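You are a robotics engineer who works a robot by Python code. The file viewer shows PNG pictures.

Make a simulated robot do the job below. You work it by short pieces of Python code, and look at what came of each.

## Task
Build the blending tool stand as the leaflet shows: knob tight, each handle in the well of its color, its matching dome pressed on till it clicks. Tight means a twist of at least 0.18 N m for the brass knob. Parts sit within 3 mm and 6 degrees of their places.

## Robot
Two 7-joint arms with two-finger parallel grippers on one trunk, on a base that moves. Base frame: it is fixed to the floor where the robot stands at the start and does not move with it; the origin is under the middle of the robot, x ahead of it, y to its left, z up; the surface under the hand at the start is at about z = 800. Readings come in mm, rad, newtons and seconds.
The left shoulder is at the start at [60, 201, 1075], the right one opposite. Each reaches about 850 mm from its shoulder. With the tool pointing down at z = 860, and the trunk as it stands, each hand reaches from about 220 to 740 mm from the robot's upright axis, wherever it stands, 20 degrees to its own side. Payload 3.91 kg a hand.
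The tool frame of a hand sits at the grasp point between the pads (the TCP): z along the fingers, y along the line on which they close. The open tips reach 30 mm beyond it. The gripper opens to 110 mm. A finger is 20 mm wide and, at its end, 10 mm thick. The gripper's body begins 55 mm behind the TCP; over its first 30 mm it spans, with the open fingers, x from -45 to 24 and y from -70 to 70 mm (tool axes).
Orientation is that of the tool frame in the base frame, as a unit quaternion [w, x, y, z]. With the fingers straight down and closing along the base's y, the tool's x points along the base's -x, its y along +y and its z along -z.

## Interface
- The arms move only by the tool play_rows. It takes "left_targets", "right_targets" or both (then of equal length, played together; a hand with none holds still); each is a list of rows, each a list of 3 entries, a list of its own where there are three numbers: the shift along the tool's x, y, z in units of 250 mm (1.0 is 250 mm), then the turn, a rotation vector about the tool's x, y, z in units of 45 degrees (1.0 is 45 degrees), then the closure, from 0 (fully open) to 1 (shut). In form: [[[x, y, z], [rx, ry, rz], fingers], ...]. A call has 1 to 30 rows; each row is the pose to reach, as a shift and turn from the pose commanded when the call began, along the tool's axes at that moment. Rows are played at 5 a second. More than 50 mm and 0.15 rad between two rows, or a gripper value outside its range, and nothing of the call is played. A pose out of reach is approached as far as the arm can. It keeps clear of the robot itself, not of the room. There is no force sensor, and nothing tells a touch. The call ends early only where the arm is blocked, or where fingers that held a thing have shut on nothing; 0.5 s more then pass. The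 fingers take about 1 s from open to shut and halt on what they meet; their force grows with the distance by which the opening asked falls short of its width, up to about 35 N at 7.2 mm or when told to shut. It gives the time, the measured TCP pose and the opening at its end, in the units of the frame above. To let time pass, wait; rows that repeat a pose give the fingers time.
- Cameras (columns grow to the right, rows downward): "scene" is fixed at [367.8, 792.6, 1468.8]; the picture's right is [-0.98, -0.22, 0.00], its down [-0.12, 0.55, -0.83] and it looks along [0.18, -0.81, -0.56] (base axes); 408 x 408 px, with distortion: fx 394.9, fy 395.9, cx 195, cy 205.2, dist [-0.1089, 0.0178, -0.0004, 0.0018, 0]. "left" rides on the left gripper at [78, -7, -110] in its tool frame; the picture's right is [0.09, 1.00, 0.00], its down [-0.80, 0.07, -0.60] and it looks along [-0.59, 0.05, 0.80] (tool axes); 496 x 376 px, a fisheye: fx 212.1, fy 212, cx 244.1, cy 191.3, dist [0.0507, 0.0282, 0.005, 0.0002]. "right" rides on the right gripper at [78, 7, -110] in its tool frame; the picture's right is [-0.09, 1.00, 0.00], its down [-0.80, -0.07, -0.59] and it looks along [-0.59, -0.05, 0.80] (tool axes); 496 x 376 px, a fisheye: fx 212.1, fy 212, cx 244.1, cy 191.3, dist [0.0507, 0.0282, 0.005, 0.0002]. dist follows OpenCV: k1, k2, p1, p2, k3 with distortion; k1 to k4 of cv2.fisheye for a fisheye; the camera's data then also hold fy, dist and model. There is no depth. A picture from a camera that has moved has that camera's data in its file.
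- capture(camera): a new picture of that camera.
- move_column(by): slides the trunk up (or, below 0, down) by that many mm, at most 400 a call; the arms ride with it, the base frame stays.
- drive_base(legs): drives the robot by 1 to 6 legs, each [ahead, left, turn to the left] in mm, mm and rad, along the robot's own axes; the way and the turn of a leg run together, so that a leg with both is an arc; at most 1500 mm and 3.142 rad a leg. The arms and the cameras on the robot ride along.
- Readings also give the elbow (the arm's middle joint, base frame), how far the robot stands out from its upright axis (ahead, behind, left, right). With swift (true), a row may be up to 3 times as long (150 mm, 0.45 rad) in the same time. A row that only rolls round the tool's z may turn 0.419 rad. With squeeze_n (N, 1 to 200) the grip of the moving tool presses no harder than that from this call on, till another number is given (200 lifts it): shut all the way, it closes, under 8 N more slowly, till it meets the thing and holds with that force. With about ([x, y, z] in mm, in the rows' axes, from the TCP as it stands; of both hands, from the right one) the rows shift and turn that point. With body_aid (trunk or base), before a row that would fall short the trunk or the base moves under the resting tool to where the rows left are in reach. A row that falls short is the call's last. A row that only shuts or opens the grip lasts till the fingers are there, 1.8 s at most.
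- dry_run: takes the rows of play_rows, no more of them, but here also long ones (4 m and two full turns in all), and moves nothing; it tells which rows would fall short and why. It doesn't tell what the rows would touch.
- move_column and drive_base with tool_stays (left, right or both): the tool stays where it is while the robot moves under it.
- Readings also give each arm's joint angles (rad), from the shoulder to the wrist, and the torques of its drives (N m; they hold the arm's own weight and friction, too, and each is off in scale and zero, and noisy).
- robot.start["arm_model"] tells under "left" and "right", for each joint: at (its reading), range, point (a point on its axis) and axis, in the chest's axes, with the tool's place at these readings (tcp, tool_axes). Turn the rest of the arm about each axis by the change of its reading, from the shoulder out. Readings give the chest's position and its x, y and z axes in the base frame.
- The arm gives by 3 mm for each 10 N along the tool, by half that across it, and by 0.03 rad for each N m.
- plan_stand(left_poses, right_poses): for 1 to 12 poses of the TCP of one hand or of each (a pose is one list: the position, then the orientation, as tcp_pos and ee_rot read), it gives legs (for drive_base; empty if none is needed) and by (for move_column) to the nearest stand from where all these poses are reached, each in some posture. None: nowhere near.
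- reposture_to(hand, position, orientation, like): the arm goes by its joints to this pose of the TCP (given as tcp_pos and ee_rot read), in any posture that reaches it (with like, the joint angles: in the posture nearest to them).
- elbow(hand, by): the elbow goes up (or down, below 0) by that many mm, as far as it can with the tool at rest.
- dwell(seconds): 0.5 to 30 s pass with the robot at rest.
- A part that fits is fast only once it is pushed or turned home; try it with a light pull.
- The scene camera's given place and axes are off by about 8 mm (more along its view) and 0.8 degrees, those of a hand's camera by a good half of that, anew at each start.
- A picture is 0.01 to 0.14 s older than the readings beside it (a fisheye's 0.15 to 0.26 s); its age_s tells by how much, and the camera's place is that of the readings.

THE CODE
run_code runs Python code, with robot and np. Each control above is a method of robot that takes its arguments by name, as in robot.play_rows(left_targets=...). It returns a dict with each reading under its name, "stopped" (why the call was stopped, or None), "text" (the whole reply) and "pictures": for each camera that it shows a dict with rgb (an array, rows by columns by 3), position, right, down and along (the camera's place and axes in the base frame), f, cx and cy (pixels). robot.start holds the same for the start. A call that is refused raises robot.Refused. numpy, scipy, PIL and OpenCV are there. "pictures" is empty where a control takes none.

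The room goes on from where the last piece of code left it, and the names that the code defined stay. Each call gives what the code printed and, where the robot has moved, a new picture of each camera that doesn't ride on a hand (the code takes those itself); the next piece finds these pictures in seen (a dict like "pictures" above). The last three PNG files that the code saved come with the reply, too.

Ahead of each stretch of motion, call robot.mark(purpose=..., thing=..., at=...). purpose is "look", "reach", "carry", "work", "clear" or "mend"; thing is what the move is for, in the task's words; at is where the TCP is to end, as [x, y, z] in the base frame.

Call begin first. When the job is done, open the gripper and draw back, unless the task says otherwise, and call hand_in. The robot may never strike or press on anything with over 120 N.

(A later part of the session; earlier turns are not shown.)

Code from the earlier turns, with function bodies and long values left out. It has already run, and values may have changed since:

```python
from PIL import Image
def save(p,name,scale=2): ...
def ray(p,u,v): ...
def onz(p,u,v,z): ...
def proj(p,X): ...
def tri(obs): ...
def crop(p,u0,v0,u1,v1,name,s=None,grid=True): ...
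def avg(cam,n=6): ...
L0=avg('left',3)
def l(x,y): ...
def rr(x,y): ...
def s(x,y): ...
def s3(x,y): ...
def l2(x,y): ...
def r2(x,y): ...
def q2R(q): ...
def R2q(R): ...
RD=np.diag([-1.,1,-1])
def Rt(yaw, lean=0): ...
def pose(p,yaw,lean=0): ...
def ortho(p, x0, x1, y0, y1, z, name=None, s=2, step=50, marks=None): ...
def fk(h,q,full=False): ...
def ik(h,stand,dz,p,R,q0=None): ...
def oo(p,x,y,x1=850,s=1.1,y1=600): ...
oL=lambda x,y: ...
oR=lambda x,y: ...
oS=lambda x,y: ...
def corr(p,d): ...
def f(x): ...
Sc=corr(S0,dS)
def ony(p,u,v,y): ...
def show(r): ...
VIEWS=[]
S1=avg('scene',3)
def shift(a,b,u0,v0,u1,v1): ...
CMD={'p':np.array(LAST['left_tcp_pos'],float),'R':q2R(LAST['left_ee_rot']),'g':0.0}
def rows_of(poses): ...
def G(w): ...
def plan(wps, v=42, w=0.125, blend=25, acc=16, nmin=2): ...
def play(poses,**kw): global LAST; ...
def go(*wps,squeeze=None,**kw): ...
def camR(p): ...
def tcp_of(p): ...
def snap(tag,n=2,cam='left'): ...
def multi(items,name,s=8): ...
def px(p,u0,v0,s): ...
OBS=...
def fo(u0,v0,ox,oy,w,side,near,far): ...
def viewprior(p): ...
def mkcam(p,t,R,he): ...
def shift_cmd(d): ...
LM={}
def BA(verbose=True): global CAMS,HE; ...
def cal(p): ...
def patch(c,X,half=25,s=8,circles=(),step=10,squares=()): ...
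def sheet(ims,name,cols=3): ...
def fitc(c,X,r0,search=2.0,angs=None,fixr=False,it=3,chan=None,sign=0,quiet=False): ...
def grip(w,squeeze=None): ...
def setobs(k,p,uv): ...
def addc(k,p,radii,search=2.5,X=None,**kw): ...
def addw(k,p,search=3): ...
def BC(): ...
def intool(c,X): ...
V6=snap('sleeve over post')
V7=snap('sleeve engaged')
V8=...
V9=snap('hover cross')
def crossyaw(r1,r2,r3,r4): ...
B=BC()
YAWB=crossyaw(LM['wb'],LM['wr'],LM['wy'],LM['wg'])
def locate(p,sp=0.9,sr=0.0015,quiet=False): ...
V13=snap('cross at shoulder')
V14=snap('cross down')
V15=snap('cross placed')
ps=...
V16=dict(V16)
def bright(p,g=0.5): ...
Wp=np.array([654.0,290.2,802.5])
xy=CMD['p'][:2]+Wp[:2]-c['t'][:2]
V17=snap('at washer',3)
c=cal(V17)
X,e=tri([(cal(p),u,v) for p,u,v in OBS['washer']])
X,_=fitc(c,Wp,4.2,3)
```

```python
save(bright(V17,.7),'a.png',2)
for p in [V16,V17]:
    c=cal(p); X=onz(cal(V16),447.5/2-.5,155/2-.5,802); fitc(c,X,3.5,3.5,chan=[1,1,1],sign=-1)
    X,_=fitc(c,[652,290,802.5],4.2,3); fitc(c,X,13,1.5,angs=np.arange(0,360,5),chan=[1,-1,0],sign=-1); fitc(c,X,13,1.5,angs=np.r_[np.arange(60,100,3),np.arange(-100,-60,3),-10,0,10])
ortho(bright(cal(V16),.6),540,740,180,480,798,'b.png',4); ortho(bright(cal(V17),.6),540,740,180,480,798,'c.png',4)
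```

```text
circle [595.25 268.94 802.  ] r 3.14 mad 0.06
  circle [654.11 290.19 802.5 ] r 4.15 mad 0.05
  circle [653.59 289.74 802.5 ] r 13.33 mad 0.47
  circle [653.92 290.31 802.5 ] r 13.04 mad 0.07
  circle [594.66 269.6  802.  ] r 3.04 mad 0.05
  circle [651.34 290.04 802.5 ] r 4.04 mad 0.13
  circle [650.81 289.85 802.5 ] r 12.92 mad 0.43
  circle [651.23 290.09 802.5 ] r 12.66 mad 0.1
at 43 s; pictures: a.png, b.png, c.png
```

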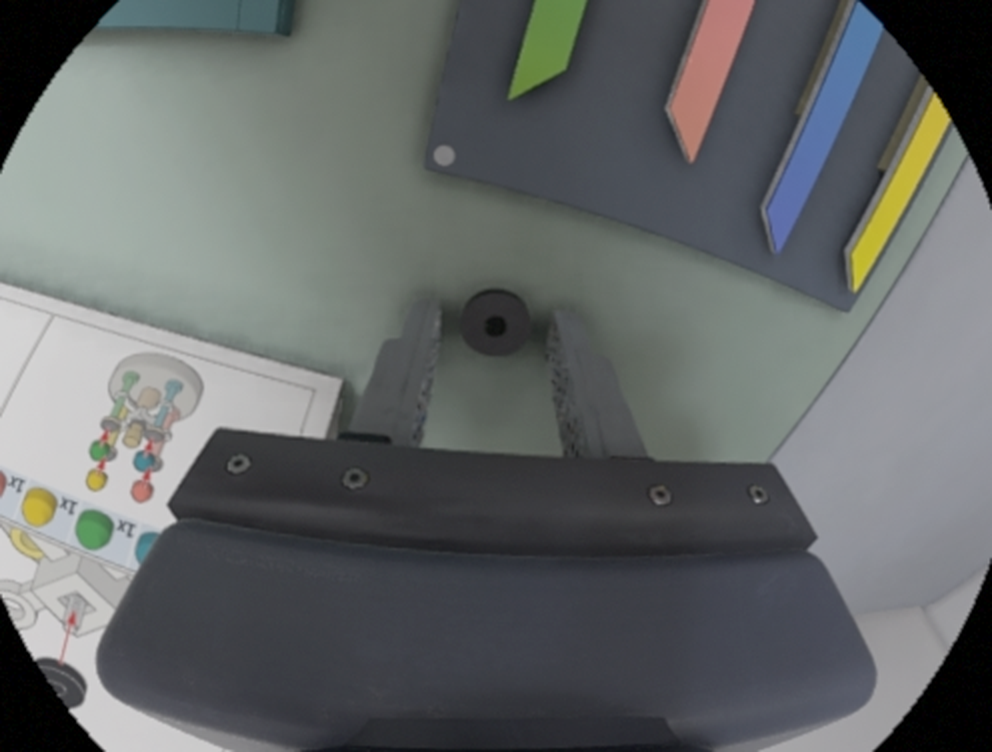

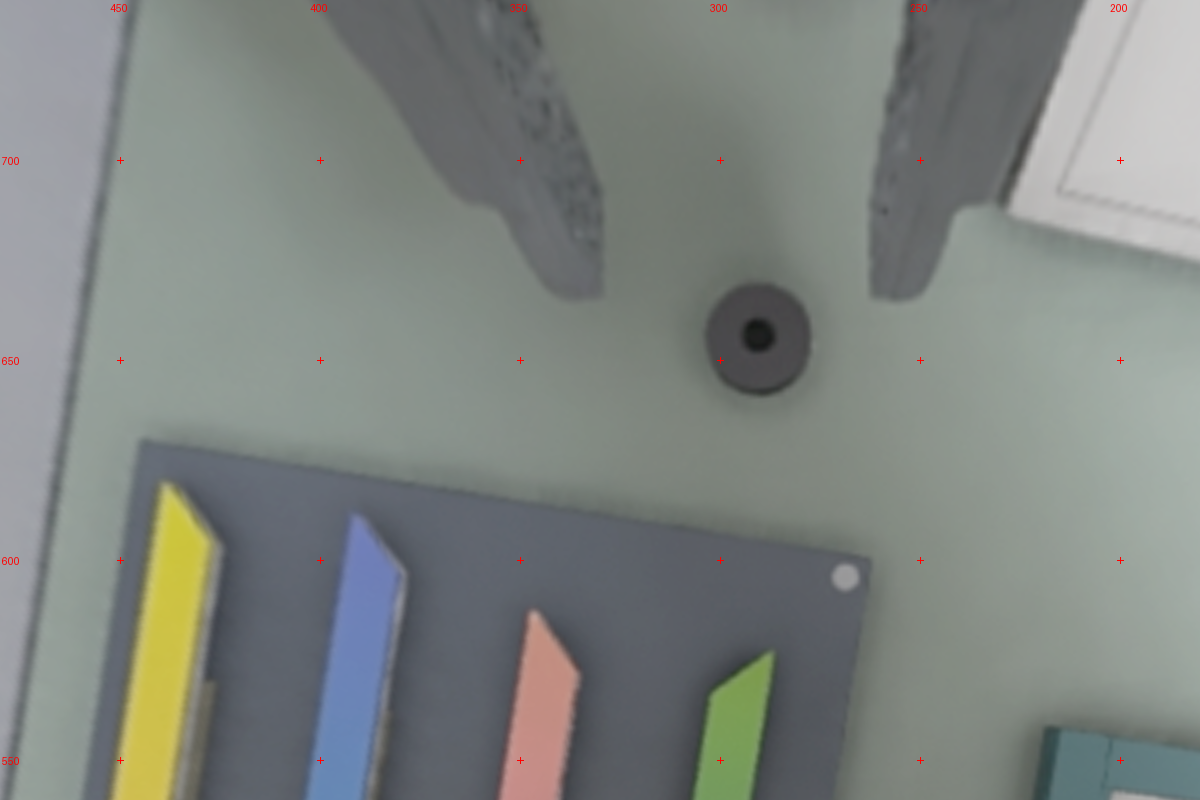

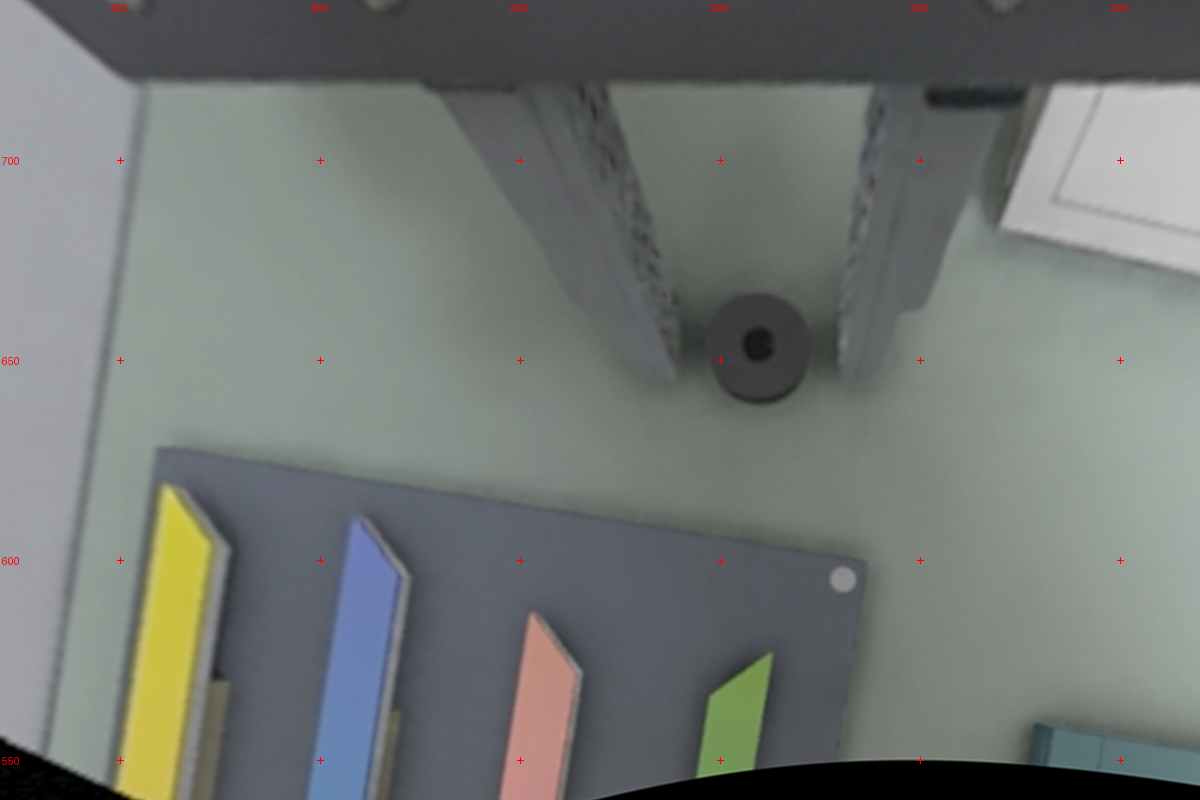

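```python
r=robot.capture(camera='left'); p=r['pictures']['left']; print(r['text'],r['taken'],p['age_s'],p['position'],V17['position'],V16['position'])
print(shift(V17,p,200,60,380,140), np.abs(p['rgb'].astype(int)-V17['rgb']).mean())
print(cal(V16)['t'],cal(V17)['t'],cal(V16)['position'],cal(V17)['position'])
S2=avg('scene',3); crop(bright(S2,.7),80,280,150,345,'a.png',14)
for pt in [(0,19,30),(0,-19,30),(10,29,30),(-10,29,30)]: print(proj(Sc,np.array([653,289.5,829.5])+RD@np.array(pt)))
for n,b in dict(easeltop=(218,168,282,200),easelmid=(225,190,262,230),easelfoot=(203,238,265,266),leaf=(120,130,170,200),tray=(130,330,230,400)).items(): print(n,shift(S1,S2,*b))
```

```text
taken  0.173 [577.4 282.5 940.4] [577.4 282.5 940.4] [570.2 285.6 990.2]
(array([ 0.01, -0.01], dtype=float32), 0.998) 1.0918268130862503
[649.2753106  292.87740895 879.96353051] [654.32153042 290.0027848  828.82898836] [574.36177468 285.31776204 985.73764317] [579.52432924 282.38823539 934.6814629 ]
[107.33769948 330.86289016]
[113.74624476 317.16431913]
[110.05259906 335.49722389]
[101.13799763 333.74028425]
easeltop (array([-0.  ,  0.01], dtype=float32), 0.999)
easelmid (array([0., 0.], dtype=float32), 0.999)
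easelfoot (array([-0.01, -0.01], dtype=float32), 0.997)
leaf (array([ -7.21, -18.82], dtype=float32), 0.386)
tray (array([-0.02,  0.06], dtype=float32), 0.98)
at 43 s; pictures: a.png
```

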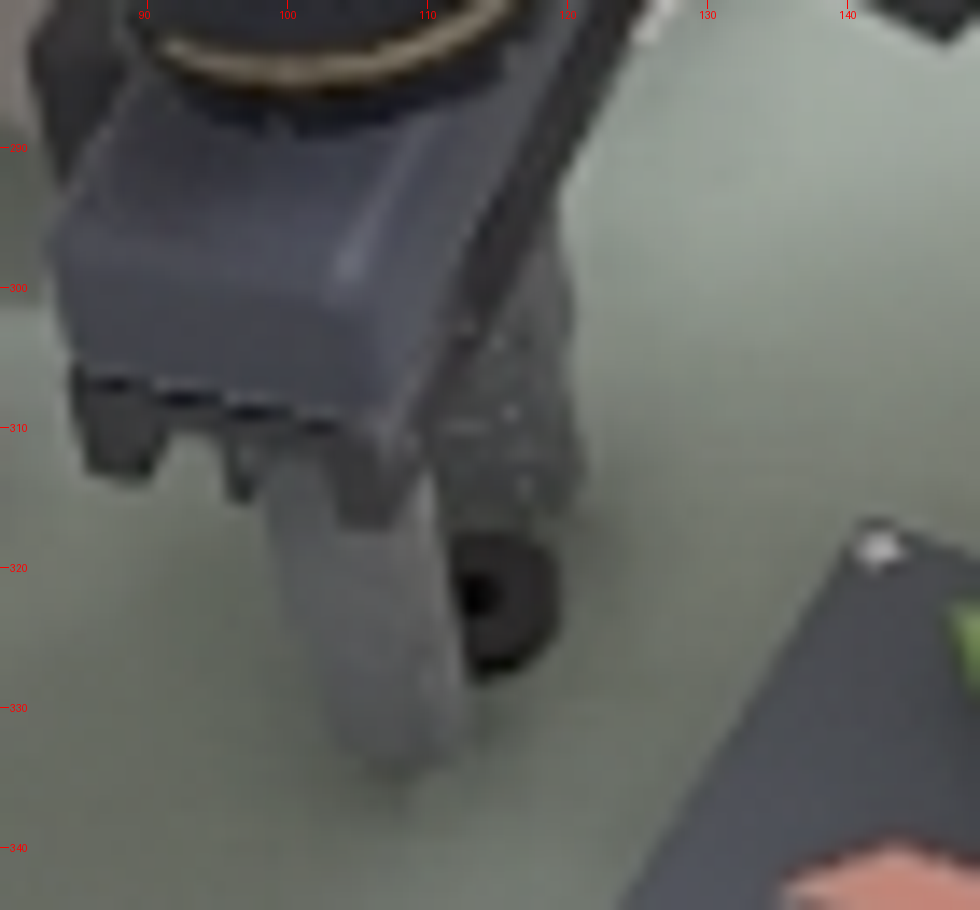

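```python
grip(0,squeeze=15)
V18=snap('washer held',4); c=cal(V18)
X=onz(cal(V16),447.5/2-.5,155/2-.5,802); fitc(c,X,3.2,3.5,chan=[1,1,1],sign=-1)
X,_=fitc(c,[653,290,802.5],4.2,3); fitc(c,X,13,1.5,angs=np.arange(-60,60,3)); print(intool(c,X))
crop(bright(V18,.6),190,120,300,220,'a.png',9)
```

```text
t 44.7 stop None pos [651.4, 288.3, 829.2] w 25.4 q [1.236, 0.771, -0.311, 1.367, 0.26, 0.691, -0.752] tq [-0.77, -17.75, 0.09, -4.31, -0.12, -0.05, -0.06] chest [45.9, -71.5, 1125.8]
   euler zyx [-0.23  0.    0.11]
   err [-3.3 -2.   0.7]
  snap washer held 17 camtcp-cmd [-1.  -1.8  0.5] [-0.07  0.18 -0.1 ]
  circle [594.13 269.55 802.  ] r 3.08 mad 0.06
  circle [652.07 289.87 802.5 ] r 4.21 mad 0.1
  circle [651.38 289.97 802.5 ] r 13.36 mad 0.1
[ 2.02685128  0.08557504 26.1796485 ]
at 45 s; pictures: scene, a.png
```

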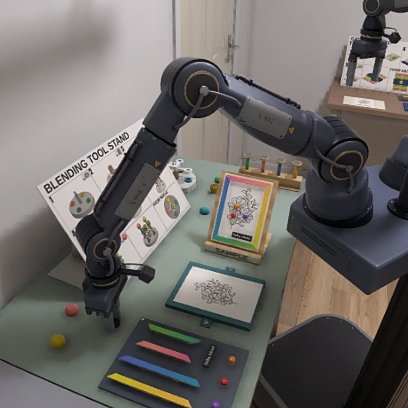

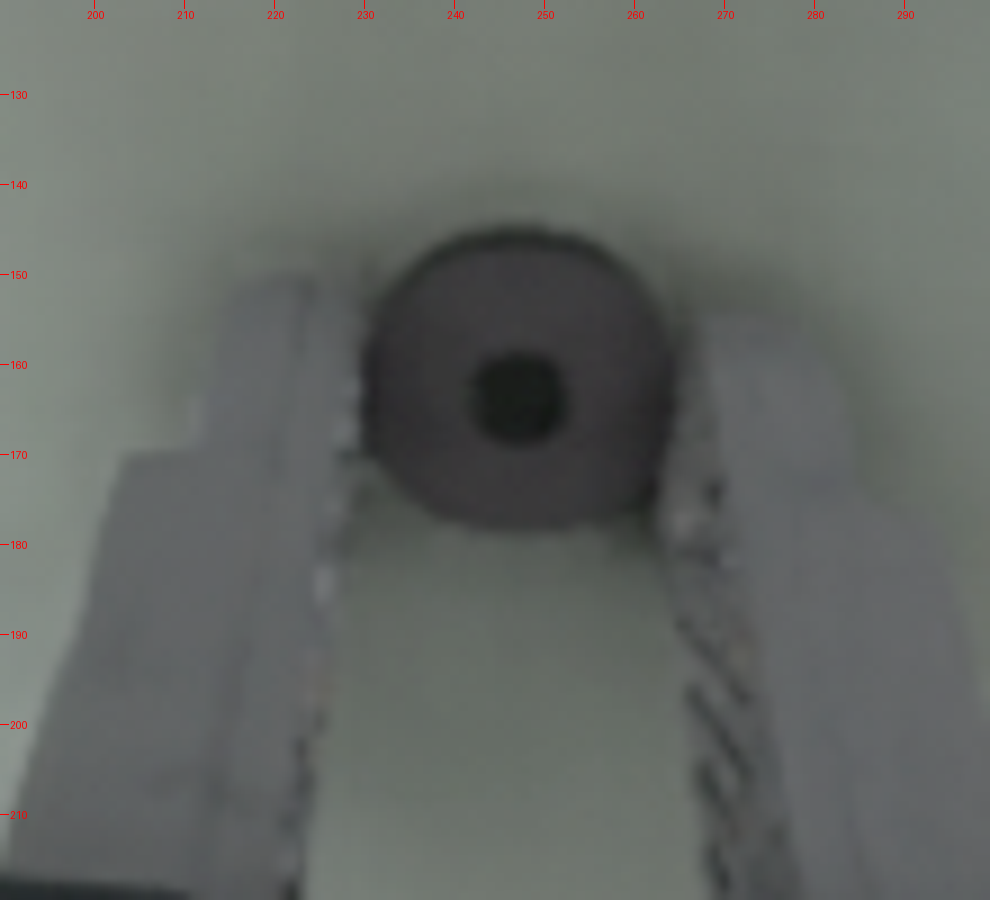

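```python
def tail(ps,d=0.25):
    # ease out: the last step is made tiny so that the picture after it is true
    p,R,g=ps[-1]; q,Rq,_=ps[-2] if len(ps)>1 else (CMD['p'],CMD['R'],0); n=np.linalg.norm(q-p)
    return ps[:-1]+[(p+(q-p)*min(0.3,d/max(n,1e-6)),R,g),(p,R,g)]
def gom(*wps,**kw): return play(tail(plan(list(wps),**kw)))
held=np.array([1.8,0.08,26.5])
Rg=Rt(YAWB); tgt=np.array([B[0],B[1],922])-(Rg@held)*[1,1,0]+[0.5,0.2,0]
robot.mark(purpose='carry',thing='black washer onto the stud',at=[tgt[0],tgt[1],907])
gom(([652,290,900],None,None),([628,200,975],None,None),([615,-110,1000],Rg,None),([628,-245,985],Rg,None),([tgt[0],tgt[1],950],Rg,None),(tgt,Rg,None),blend=30)
V19=snap('washer over stud',4); crop(V19,150,50,350,230,'a.png',6)
```

```text
t 49.9 stop None pos [669.2, -304.8, 923.6] w 24.9 q [0.079, 0.934, -0.209, 1.192, -0.211, 0.967, 0.613] tq [-7.7, -18.18, 1.58, -6.22, -0.03, 0.05, -0.05] chest [48.0, -72.8, 1124.6]
   euler zyx [-8.6   0.11 -0.01]
   err [-0.5 -1.5  1.6]
  snap washer over stud 18 camtcp-cmd [-0.4 -1.6  1.6] [-0.05  0.14  0.17]
at 50 s; pictures: scene, a.png
```

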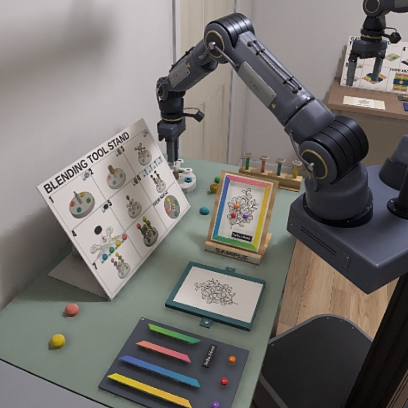

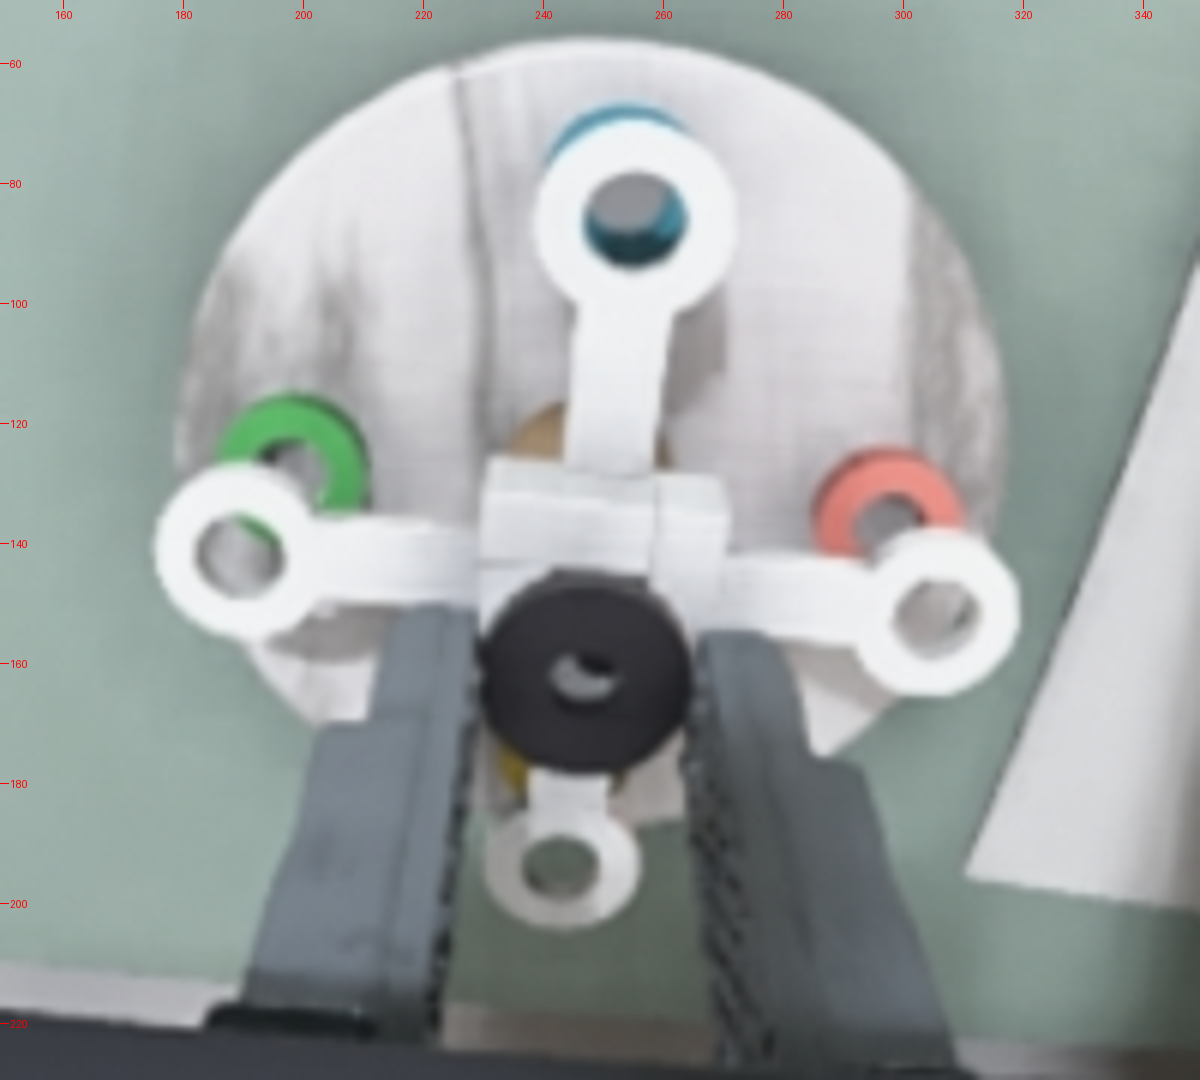

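```python
LM['basec']=np.array([B[0],B[1],822.5])
def rim(p,quiet=False):
    c=cal(p); a0=np.degrees(np.arctan2(*(c['position']-B)[[1,0]]))
    X,r_=fitc(c,LM['basec'],70.2,3,angs=a0+np.arange(-95,96,3),chan=[1,-1,0.3],sign=-1,quiet=quiet); return X
for p in [V6,V7,V8,V13,V14,V15,V19]: print(p['tag'],end=''); rim(p)
def addpart(k,p,angs,quiet=False):
    c=cal(p); ch={'wg':[-1,1,0],'wr':[1,-1,0],'wb':[-1,0,1],'wy':[1,0,-1]}[k]
    X,_=fitc(c,LM[k],6.5,2.5,angs=angs,fixr=True,chan=ch,sign=1,quiet=quiet); setobs(k,p,proj(c,X))
u_=np.array([np.cos(np.radians(YAWB)),np.sin(np.radians(YAWB)),0]); v_=np.array([-u_[1],u_[0],0])
for k,d in dict(cb=-u_,cy=u_,cr=v_,cg=-v_).items(): LM[k]=np.array([B[0],B[1],865.5])+50*d
for p in [V15,V19]:
    print(p['tag'])
    addpart('wg',p,np.arange(80,230,5)); addpart('wr',p,np.arange(115,260,5))
    for k in ['cb','cy','cg','cr']:
        if p is V15 and k=='cr': continue
        addc(k,p,[6.45],2.5,chan=[1,1,1],sign=1)
setobs('stud',V15,(160+499/6-.5,50+641/6-.5)); setobs('stud',V13,(160+529/6-.5,65+632/6-.5))
setobs('leaffoot',V19,(150+962/6-.5,50+876/6-.5))
BA(False); B=BC(); print(B,[(k,LM[k].round(1)) for k in ['stud','cb','cy','cg','cr']],np.mean([LM[k] for k in ['cb','cy','cg','cr']],0))
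c=cal(V19); X=c['t']+c['R']@held
X,_=fitc(c,X,13,2,angs=np.arange(-90,70,4),chan=[1,1,1],sign=1); print(intool(c,X),X-B)
X2,_=fitc(c,X-[0,0,5],13,2,angs=np.arange(100,245,4),chan=[1,1,1],sign=1); print(intool(c,X2),X2-B)
sheet([patch(bright(c),X,20,14,circles=[4.3,13]),patch(bright(c),LM['stud'],20,14,circles=[3])],'a.png')
```

```text
sleeve over post  circle [ 666.49 -303.26  822.5 ] r 70.64 mad 0.15
sleeve engaged  circle [ 666.13 -303.31  822.5 ] r 70.2 mad 0.11
sleeve down  circle [ 666.35 -303.21  822.5 ] r 70.75 mad 0.1
cross at shoulder  circle [ 666.39 -303.27  822.5 ] r 70.75 mad 0.23
cross down  circle [ 666.7  -303.62  822.5 ] r 70.88 mad 0.15
cross placed  circle [ 666.85 -303.59  822.5 ] r 71.26 mad 0.21
washer over stud  circle [ 668.3  -302.02  822.5 ] r 71.23 mad 0.09
cross placed
  circle [ 661.01 -353.53  829.16] r 6.5 mad 0.09
  circle [ 676.59 -253.96  829.14] r 6.5 mad 0.13
  circle [ 618.03 -296.03  865.5 ] r 6.19 mad 0.09
  circle [ 717.39 -311.82  865.5 ] r 6.49 mad 0.13
  circle [ 660.29 -353.36  865.5 ] r 6.5 mad 0.08
washer over stud
  circle [ 661.55 -351.48  829.16] r 6.5 mad 0.06
  circle [ 676.88 -252.53  829.14] r 6.5 mad 0.11
  circle [ 618.81 -294.45  865.5 ] r 6.15 mad 0.12
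  circle [ 717.52 -310.03  865.5 ] r 6.42 mad 0.09
  circle [ 660.55 -351.32  865.5 ] r 6.45 mad 0.06
  circle [ 675.94 -253.27  865.5 ] r 6.39 mad 0.08
HE [-3.1407 -0.7063  4.4684  0.0064  0.0005  0.002   0.0012 -0.6392  0.1403 -0.1668] 
 sd [0.5684 0.2624 1.1471 0.0014 0.0018 0.0014 0.0019 0.1205 0.2676 0.7063] rms 0.81
  view start [0.4 0.6 0.1] [0.01 0.02 0.13] t-cmd 
  view afterdrive [-2.3 -1.6  0.4] [-0.05  0.02 -0.26] t-cmd [-2.3 -1.6  0.4]
  view hover cross [ 1.1 -0.   0.1] [-0.   -0.08 -0.04] t-cmd [ 0.9 -0.   0.5]
  view at cross [-0.3 -0.5  0.1] [-0.01  0.    0.01] t-cmd [-0.7 -0.7  0.6]
  view way1 [ 0.4  0.3 -0.2] [ 0.02 -0.03 -0.02] t-cmd [ 0.4  0.2 -0.4]
  view hover sleeve [-0.4  0.4 -0.2] [0.02 0.03 0.01] t-cmd [-0.4  0.4  0.1]
  view sleeve over post [-0.1  0.1  0. ] [ 0. -0.  0.] t-cmd [0.2 0.1 0.4]
  view sleeve engaged [0.8 0.1 1. ] [ 0.01 -0.02  0.  ] t-cmd [ 0.6 -0.3  1.4]
  view sleeve down [ 0.1  0.1 -1.3] [ 0.   -0.   -0.01] t-cmd [-0.5 -0.2  0.8]
  view at sleeve [ 1.  -0.5  0.1] [ 0.01 -0.02 -0.02] t-cmd [ 1.2 -0.8  0.3]
  view cross at shoulder [-0.2  0.4 -0.1] [ 0.02  0.   -0.  ] t-cmd [-0.4  0.2  0.5]
  view cross placed [-0.3  0.3 -0.3] [0.03 0.04 0.  ] t-cmd [-0.1 -0.1 -0.4]
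  view washer over stud [-1.  -1.1 -0.1] [-0.02  0.04  0.03] t-cmd [-1.1 -1.5  0.4]
  view hover washer [-0.   0.2 -0. ] [0.01 0.   0.  ] t-cmd [-0.8  0.1 -0.1]
  view at washer [ 0.  -0.2  0. ] [-0. -0. -0.] t-cmd [-0.4 -0.5  0.3]
[ 667.98796629 -303.09424254  829.09282448] [('stud', array([ 668. , -303. ,  885.4])), ('cb', array([ 618. , -295.5,  863.9])), ('cy', array([ 719.3, -311.5,  861.7])), ('cg', array([ 663.6, -355.4,  855.9])), ('cr', array([ 760.8, -205. ,  693.7]))] [ 690.41864713 -291.85487894  818.8201048 ]
  circle [ 666.65 -304.64  895.85] r 12.73 mad 0.11
[ 1.91882069 -0.08234979 26.50033826] [-1.33644066 -1.54425465 66.76054071]
  circle [ 666.11 -304.48  890.85] r 12.39 mad 0.09
[ 2.4701617   0.00035256 31.50119011] [-1.87791076 -1.38255776 61.76054071]
at 50 s; pictures: a.png
```

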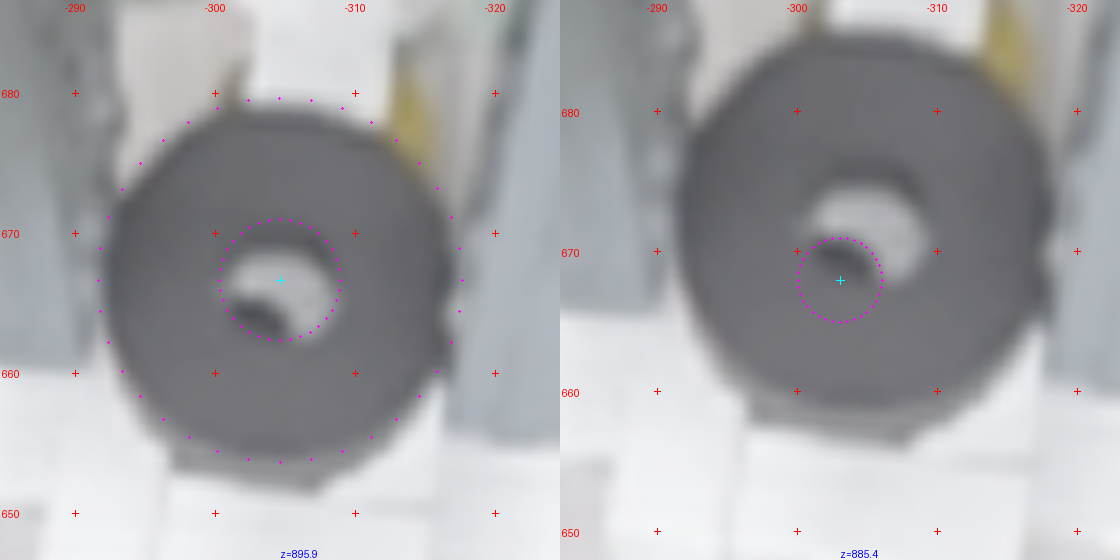

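```python
for k in ['cb','cy','cg','cr']:
    LM[k]=np.mean([onz(cal(p),u,v,865.3) for p,u,v in OBS[k]],0); print(k,LM[k],LM[k]-LM['w'+k[1]])
OBS.pop('washer')
xy=CMD['p'][:2]+[1.45,1.5]; R_=CMD['R']
play([(np.r_[xy,z],R_,1.0) for z in [920.5,918.5,915.5,912,909,907.2,906.8]])
V20=snap('washer down',3); V20['contact']=True
def loc_cross(p,keys=('cb','cy','cg','cr'),search=2.5):
    for k in keys: addc(k,p,[6.4],search,chan=[1,1,1],sign=1,quiet=True)
    return locate(p,sp=1.2)
c=loc_cross(V20); crop(V20,150,50,350,230,'a.png',6)
```

```text
cb [ 617.78056408 -295.57309946  865.3       ] [-0.78338528 -0.11755426 36.21927986]
cy [ 716.73581704 -311.23304061  865.3       ] [-0.68127006 -0.51398158 36.19378419]
cg [ 659.73697463 -352.62581879  865.3       ] [-0.61842077 -0.10160036 36.20035147]
cr [ 674.96658722 -254.33206486  865.3       ] [-0.64884609 -0.65391735 36.21528658]
t 51.6 stop None pos [669.4, -303.7, 909.2] w 24.8 q [0.093, 0.955, -0.209, 1.197, -0.209, 0.934, 0.607] tq [-6.12, -17.62, 0.39, -4.65, -0.75, 0.13, 0.01] chest [47.7, -73.0, 1124.6]
   euler zyx [-8.72  0.1  -0.24]
   err [-1.8 -1.9  2.4]
  snap washer down 19 camtcp-cmd [-0.3 -1.3  1.7] [-0.13  0.12  0.1 ]
  located washer down [ 669.37 -302.71  908.4 ] t-cmd [-1.8 -0.9  1.6] res [ 0.03 -0.02 -0.    0.1   0.04  0.01 -0.05 -0.1 ]
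at 52 s; pictures: scene, a.png
```

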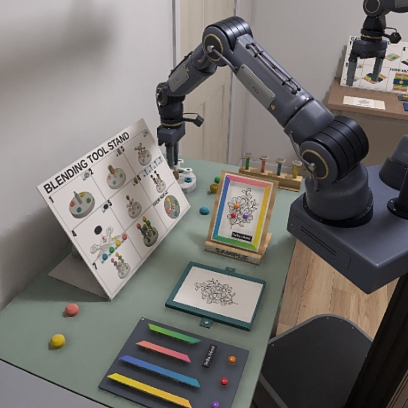

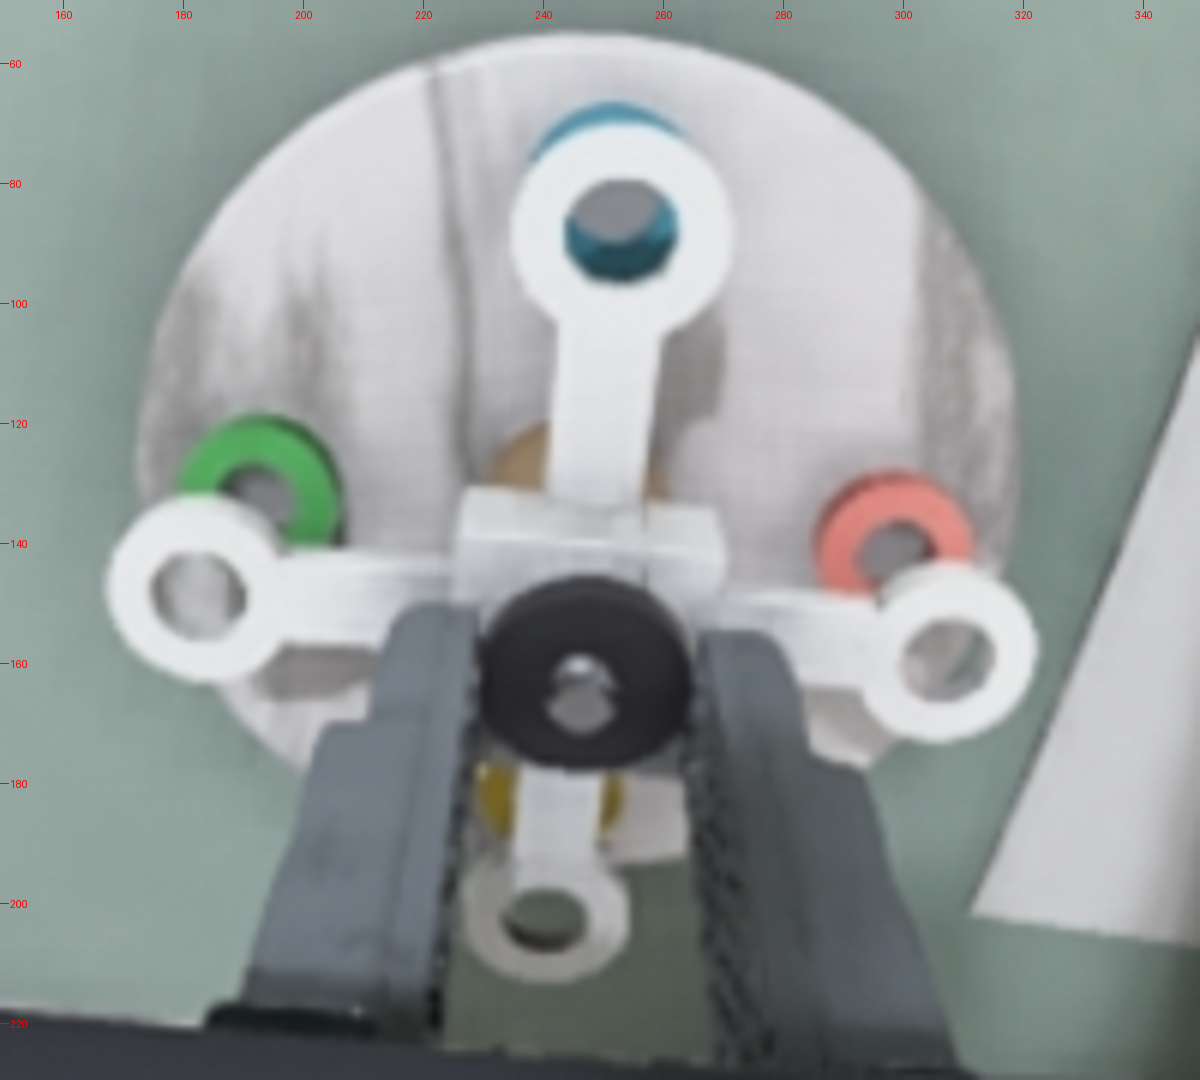

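```python
print('cam housing',ony(Sc,340.1,88.5,90),ony(Sc,340.1,88.5,114),ony(Sc,331.6,97.5,114),ony(Sc,329.5,77.5,90),'wrist',ony(Sc,260,86,109),ony(Sc,300.5,86,109),ony(Sc,258.5,40,109))
robot.mark(purpose='clear',thing='black washer on the stud',at=[*xy,940])
grip(38)
robot.mark(purpose='reach',thing='brass knob',at=[530,-284,835])
ps=tail(plan([([*xy,945],None,None),([560,-286,945],Rt(85),G(50)),([530,-284,885],Rt(112),G(50))],blend=18,w=0.14))
print(len(ps),robot.dry_run(left_targets=rows_of(ps))['text'])
play(ps)
V21=snap('hover knob',3); save(V21,'a.png',2)
```

```text
cam housing [ 255.13660535   90.         1272.48557489] [ 258.96027935  114.         1279.44991191] [ 270.06971842  114.         1262.8918635 ] [ 276.15842264   90.         1289.88803615] wrist [ 392.32624265  109.         1271.26989061] [ 323.99154417  109.         1276.65044212] [ 401.26649419  109.         1347.64940171]
t 52.4 stop None pos [670.3, -302.7, 906.6] w 38.1 q [0.094, 0.956, -0.209, 1.197, -0.209, 0.932, 0.607] tq [-8.63, -18.29, 1.48, -5.86, -0.06, 0.02, 0.0] chest [48.1, -72.9, 1124.5]
   euler zyx [-8.72  0.11 -0.12]
   err [-0.9 -0.9 -0.2]
20 every row is in reach
t 56.6 stop None pos [527.9, -285.2, 886.3] w 49.8 q [-0.424, 0.949, -0.698, 1.735, 0.36, 0.604, 2.478] tq [-6.32, -14.35, -0.12, -3.57, -0.06, -0.12, -0.05] chest [47.5, -73.0, 1124.6]
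   euler zyx [112.17  -0.1    0.06]
   err [-2.1 -1.2  1.3]
  snap hover knob 20 camtcp-cmd [-0.1 -3.3  0.7] [-0.07  0.07  0.09]
at 57 s; pictures: scene, a.png
```

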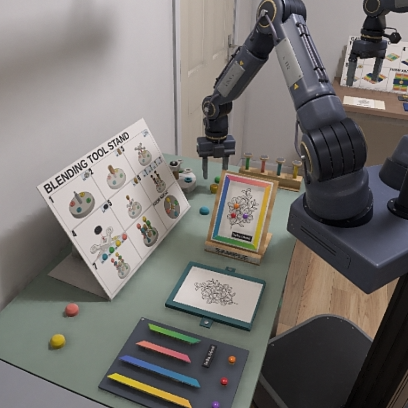

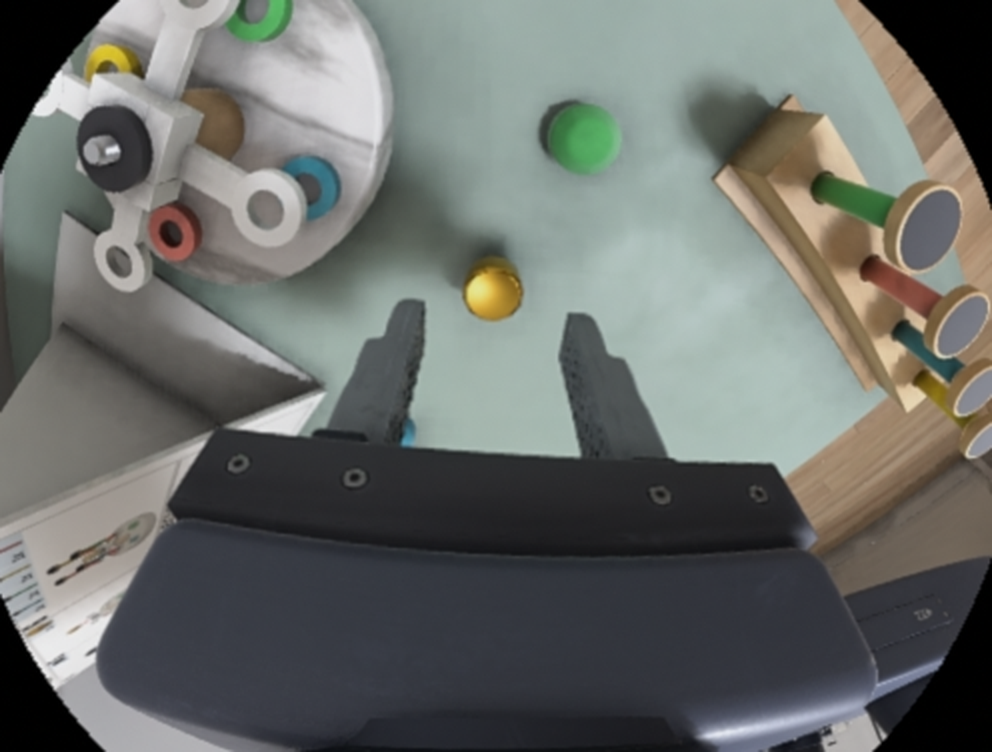

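```python
d=np.array([-1.0,-1.3,0.]); CMD['p']=CMD['p']+d
for p in [V19,V20,V21]: p['cmd']['p']=p['cmd']['p']+d
crop(V21,10,0,200,160,'a.png',6); crop(V21,215,35,335,175,'b.png',7); crop(V21,345,40,496,240,'c.png',5)
addc('cb',V21,[6.4],3,chan=[1,1,1],sign=1); addc('cr',V21,[6.4],3,chan=[1,1,1],sign=1); addw('wr',V21)
c=cal(V21); print({k:proj(c,LM[k]).round(1) for k in ['stud','knobtop','green','hg','hr','leafBR','leaffoot','rackfoot']})
```

```text
circle [ 615.52 -297.01  865.3 ] r 6.49 mad 0.04
  circle [ 671.56 -255.91  865.3 ] r 6.43 mad 0.06
   wr [ 673.16 -253.8   829.08] 6.4 [-0.12 -0.07]
{'stud': array([43. , 75.1]), 'knobtop': array([244.3, 145.5]), 'green': array([289.9,  68. ]), 'hg': array([466. , 116.3]), 'hr': array([482.2, 165.8]), 'leafBR': array([161.4, 192.7]), 'leaffoot': array([ 29.3, 104.5]), 'rackfoot': array([355.8,  89.3])}
at 57 s; pictures: a.png, b.png, c.png
```

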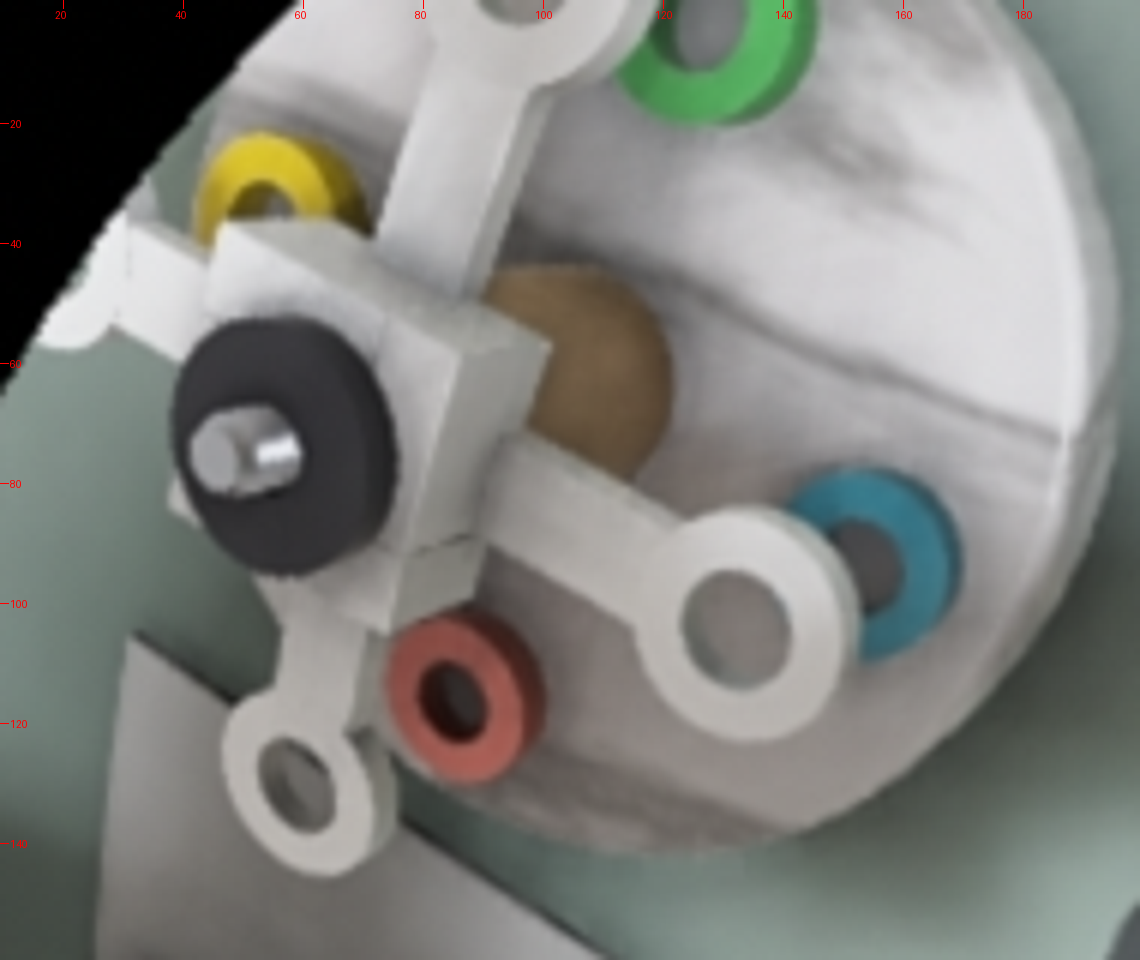

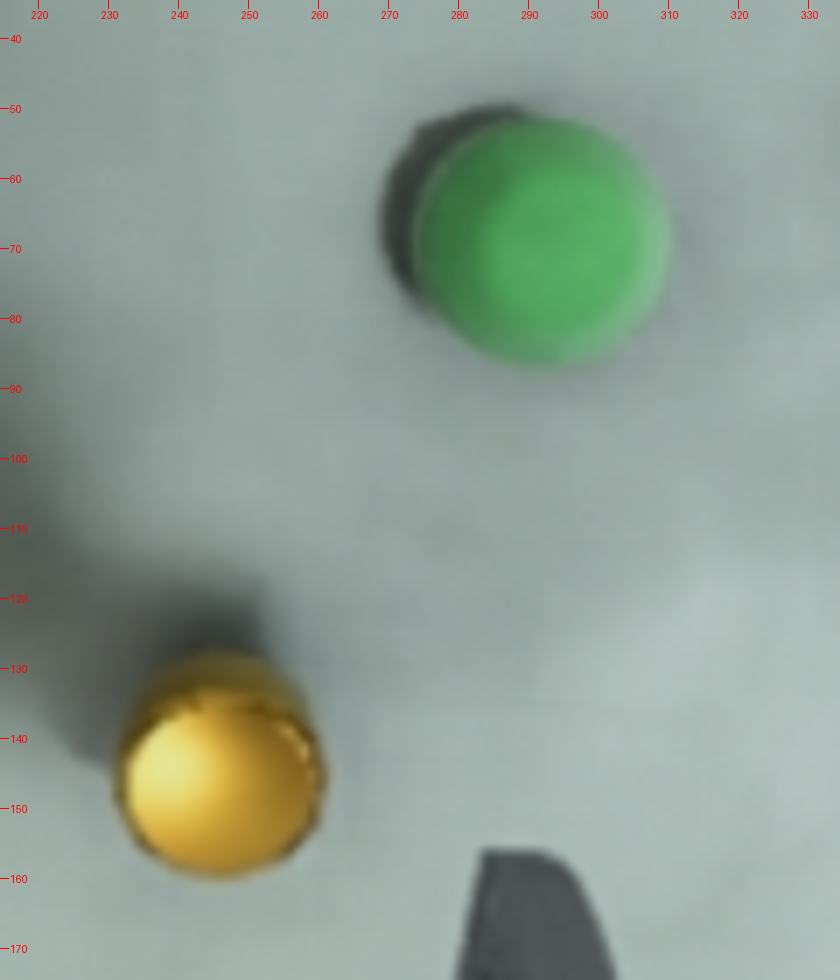

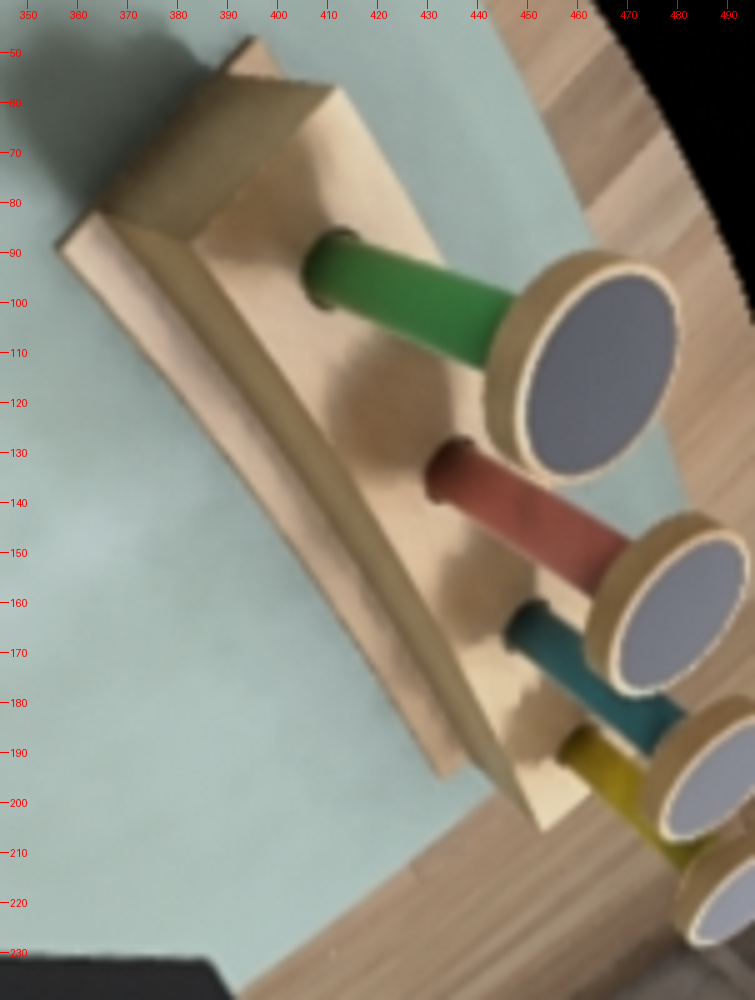

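```python
a=px(V21,10,0,6); b=px(V21,215,35,7); cc=px(V21,345,40,5)
for k,o in dict(stud=a(215,454),leaffoot=a(130,633),knobtop=b(220,786),hg=cc(602,374),hr=cc(682,614),rackfoot=cc(56,247)).items(): setobs(k,V21,o[1:])
crop(V9,10,30,90,165,'b.png',8)
for k in ['hr','hg']: addc(k,V9,[14],search=1.5,chan=[1,0.5,0],sign=1)
OBS['green']=[o for o in OBS['green'] if o[0] is not V9]
BA()
c=cal(V21); K=LM['knobtop']
X,_=fitc(c,K,13,2,angs=112+np.arange(-100,101,4),chan=[1,0,-1],sign=-1); fitc(c,[K[0],K[1],798],12,2,angs=292+np.arange(-60,61,4),chan=[1,0,-1],sign=-1)
sheet([patch(c,K,22,12,circles=[13]),patch(c,[K[0],K[1],798],22,12,circles=[12])],'a.png')
```

```text
circle [ 382.8  -389.5   892.18] r 14.98 mad 0.38
  circle [ 433.96 -397.45  890.97] r 13.02 mad 0.06
HE [-3.0259 -0.7777  3.8619  0.0065  0.0016  0.0017 -0.0005 -0.5919  0.3628 -0.1565] 
 sd [0.3954 0.2229 0.9295 0.001  0.0016 0.0014 0.0017 0.1119 0.1899 0.7032] rms 0.78
  view start [ 0.7  0.7 -0.2] [ 0.04 -0.01  0.13] t-cmd 
  view afterdrive [-2.2 -2.5  0.4] [-0.06  0.01 -0.25] t-cmd [-2.2 -2.5  0.4]
  view hover cross [ 0.8 -0.1  0.1] [-0.   -0.05 -0.07] t-cmd [ 0.7 -0.1  0.5]
  view at cross [-0.7 -0.6  0. ] [-0.01  0.01  0.01] t-cmd [-1.  -0.8  0.5]
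  view way1 [ 0.7  0.  -0.3] [ 0.01 -0.03  0.01] t-cmd [ 0.7 -0.  -0.6]
  view hover knob [0.5 0.3 0.6] [-0.02 -0.03 -0.05] t-cmd [0.5 0.  0.9]
  view hover sleeve [-0.4  0.2 -0.2] [0.   0.02 0.01] t-cmd [-0.4  0.3  0. ]
  view sleeve over post [-0.2  0.1 -0. ] [-0.   -0.    0.01] t-cmd [0.1 0.1 0.3]
  view sleeve engaged [0.6 0.1 1. ] [ 0.   -0.02  0.  ] t-cmd [ 0.4 -0.3  1.4]
  view sleeve down [-0.2  0.1 -1.2] [ 0.  0. -0.] t-cmd [-0.7 -0.3  0.9]
  view at sleeve [ 0.9 -0.6  0.1] [ 0.   -0.02 -0.02] t-cmd [ 1.1 -1.   0.3]
  view cross at shoulder [-0.3  0.3 -0.1] [ 0.02  0.   -0.  ] t-cmd [-0.4  0.1  0.4]
  view cross placed [-0.4  0.3 -0.3] [0.03 0.04 0.  ] t-cmd [-0.2 -0.1 -0.4]
  view washer over stud [-0.5 -0.3 -0. ] [-0.01  0.03  0.04] t-cmd [-0.3 -0.3  0.4]
  view washer down [-0.9  0.6 -0.6] [0.   0.01 0.01] t-cmd [-1.   0.4  1.4]
hub [ 389.4 -243.1  814.2] [0.4, 0.2, 0.1, 0.2]
ring1 [ 345.  -264.6  804.1] [0.1, 0.1, 0.1, 0.1]
ring2 [ 368.2 -198.4  803.3] [0.1, 0.3, 0.2, 0.2]
ring3 [ 434.8 -221.3  802.7] [0.2, 0.2, 0.2, 0.1]
ring4 [ 411.3 -287.7  803.3] [0.4, 0.4, 0.0, 0.2]
green [ 525.2 -358.6  805.1] [0.1, 0.2, 0.1]
teal [ 539.2 -164.6  801.1] [0.1, 0.1]
knobtop [ 529.3 -283.5  821.6] [0.5, 0.1, 0.3, 0.2]
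wb [ 617.9 -295.5  829.7] [0.2, 0.6, 0.1, 0.2, 0.2, 0.1, 0.1]
wg [ 659.8 -352.6  829.7] [0.5, 0.6, 0.1, 0.1, 0.1, 0.0, 0.3, 0.2, 0.1, 0.3, 0.1]
wr [ 675.  -253.7  829.7] [0.1, 0.1, 0.2, 0.5, 0.1, 0.2, 0.4, 0.1, 0.5]
wy [ 716.9 -310.8  829.7] [0.1, 0.1]
sleevetop [ 707.1 -424.5  834.5] [0.4, 0.3, 0.1, 0.1, 0.1]
stud [ 667.4 -303.2  886.2] [0.2, 0.8, 0.0, 1.0, 0.1, 0.3]
hy [ 275.9 -376.4  887.1] [0.2, 0.2]
hb [ 329.3 -384.1  888.9] [0.2, 0.2]
hr [ 383.4 -392.1  890.4] [0.3, 0.2, 0.5, 0.4]
hg [ 435.7 -400.5  889.5] [0.2, 0.5, 0.6, 0.5, 0.3]
leafBR [ 586.1 -177.2  798.3] [0.8, 0.4, 0.2, 0.1]
leaffoot [ 773.9 -221.9  798.7] [0.2, 0.2, 0.3, 0.1, 0.3, 0.1]
rackfoot [ 463.5 -377.   800.5] [0.1, 0.3, 1.1, 0.3, 0.2]
leafTR [ 742.4 -206.2 1058.7] [0.1, 0.1]
cb [ 617.6 -295.6  863.4] [0.1, 0.1, 0.1, 0.0]
cy [ 718.7 -311.5  862.4] [0.2, 0.1, 0.0]
cg [ 660.  -353.4  863.8] [0.2, 0.2, 0.0]
cr [ 675.6 -253.5  863.3] [0.1, 0.2, 0.3]
  circle [ 529.13 -283.36  821.64] r 12.59 mad 0.17
  circle [ 527.64 -280.52  798.  ] r 12.45 mad 0.11
at 57 s; pictures: b.png, a.png
```

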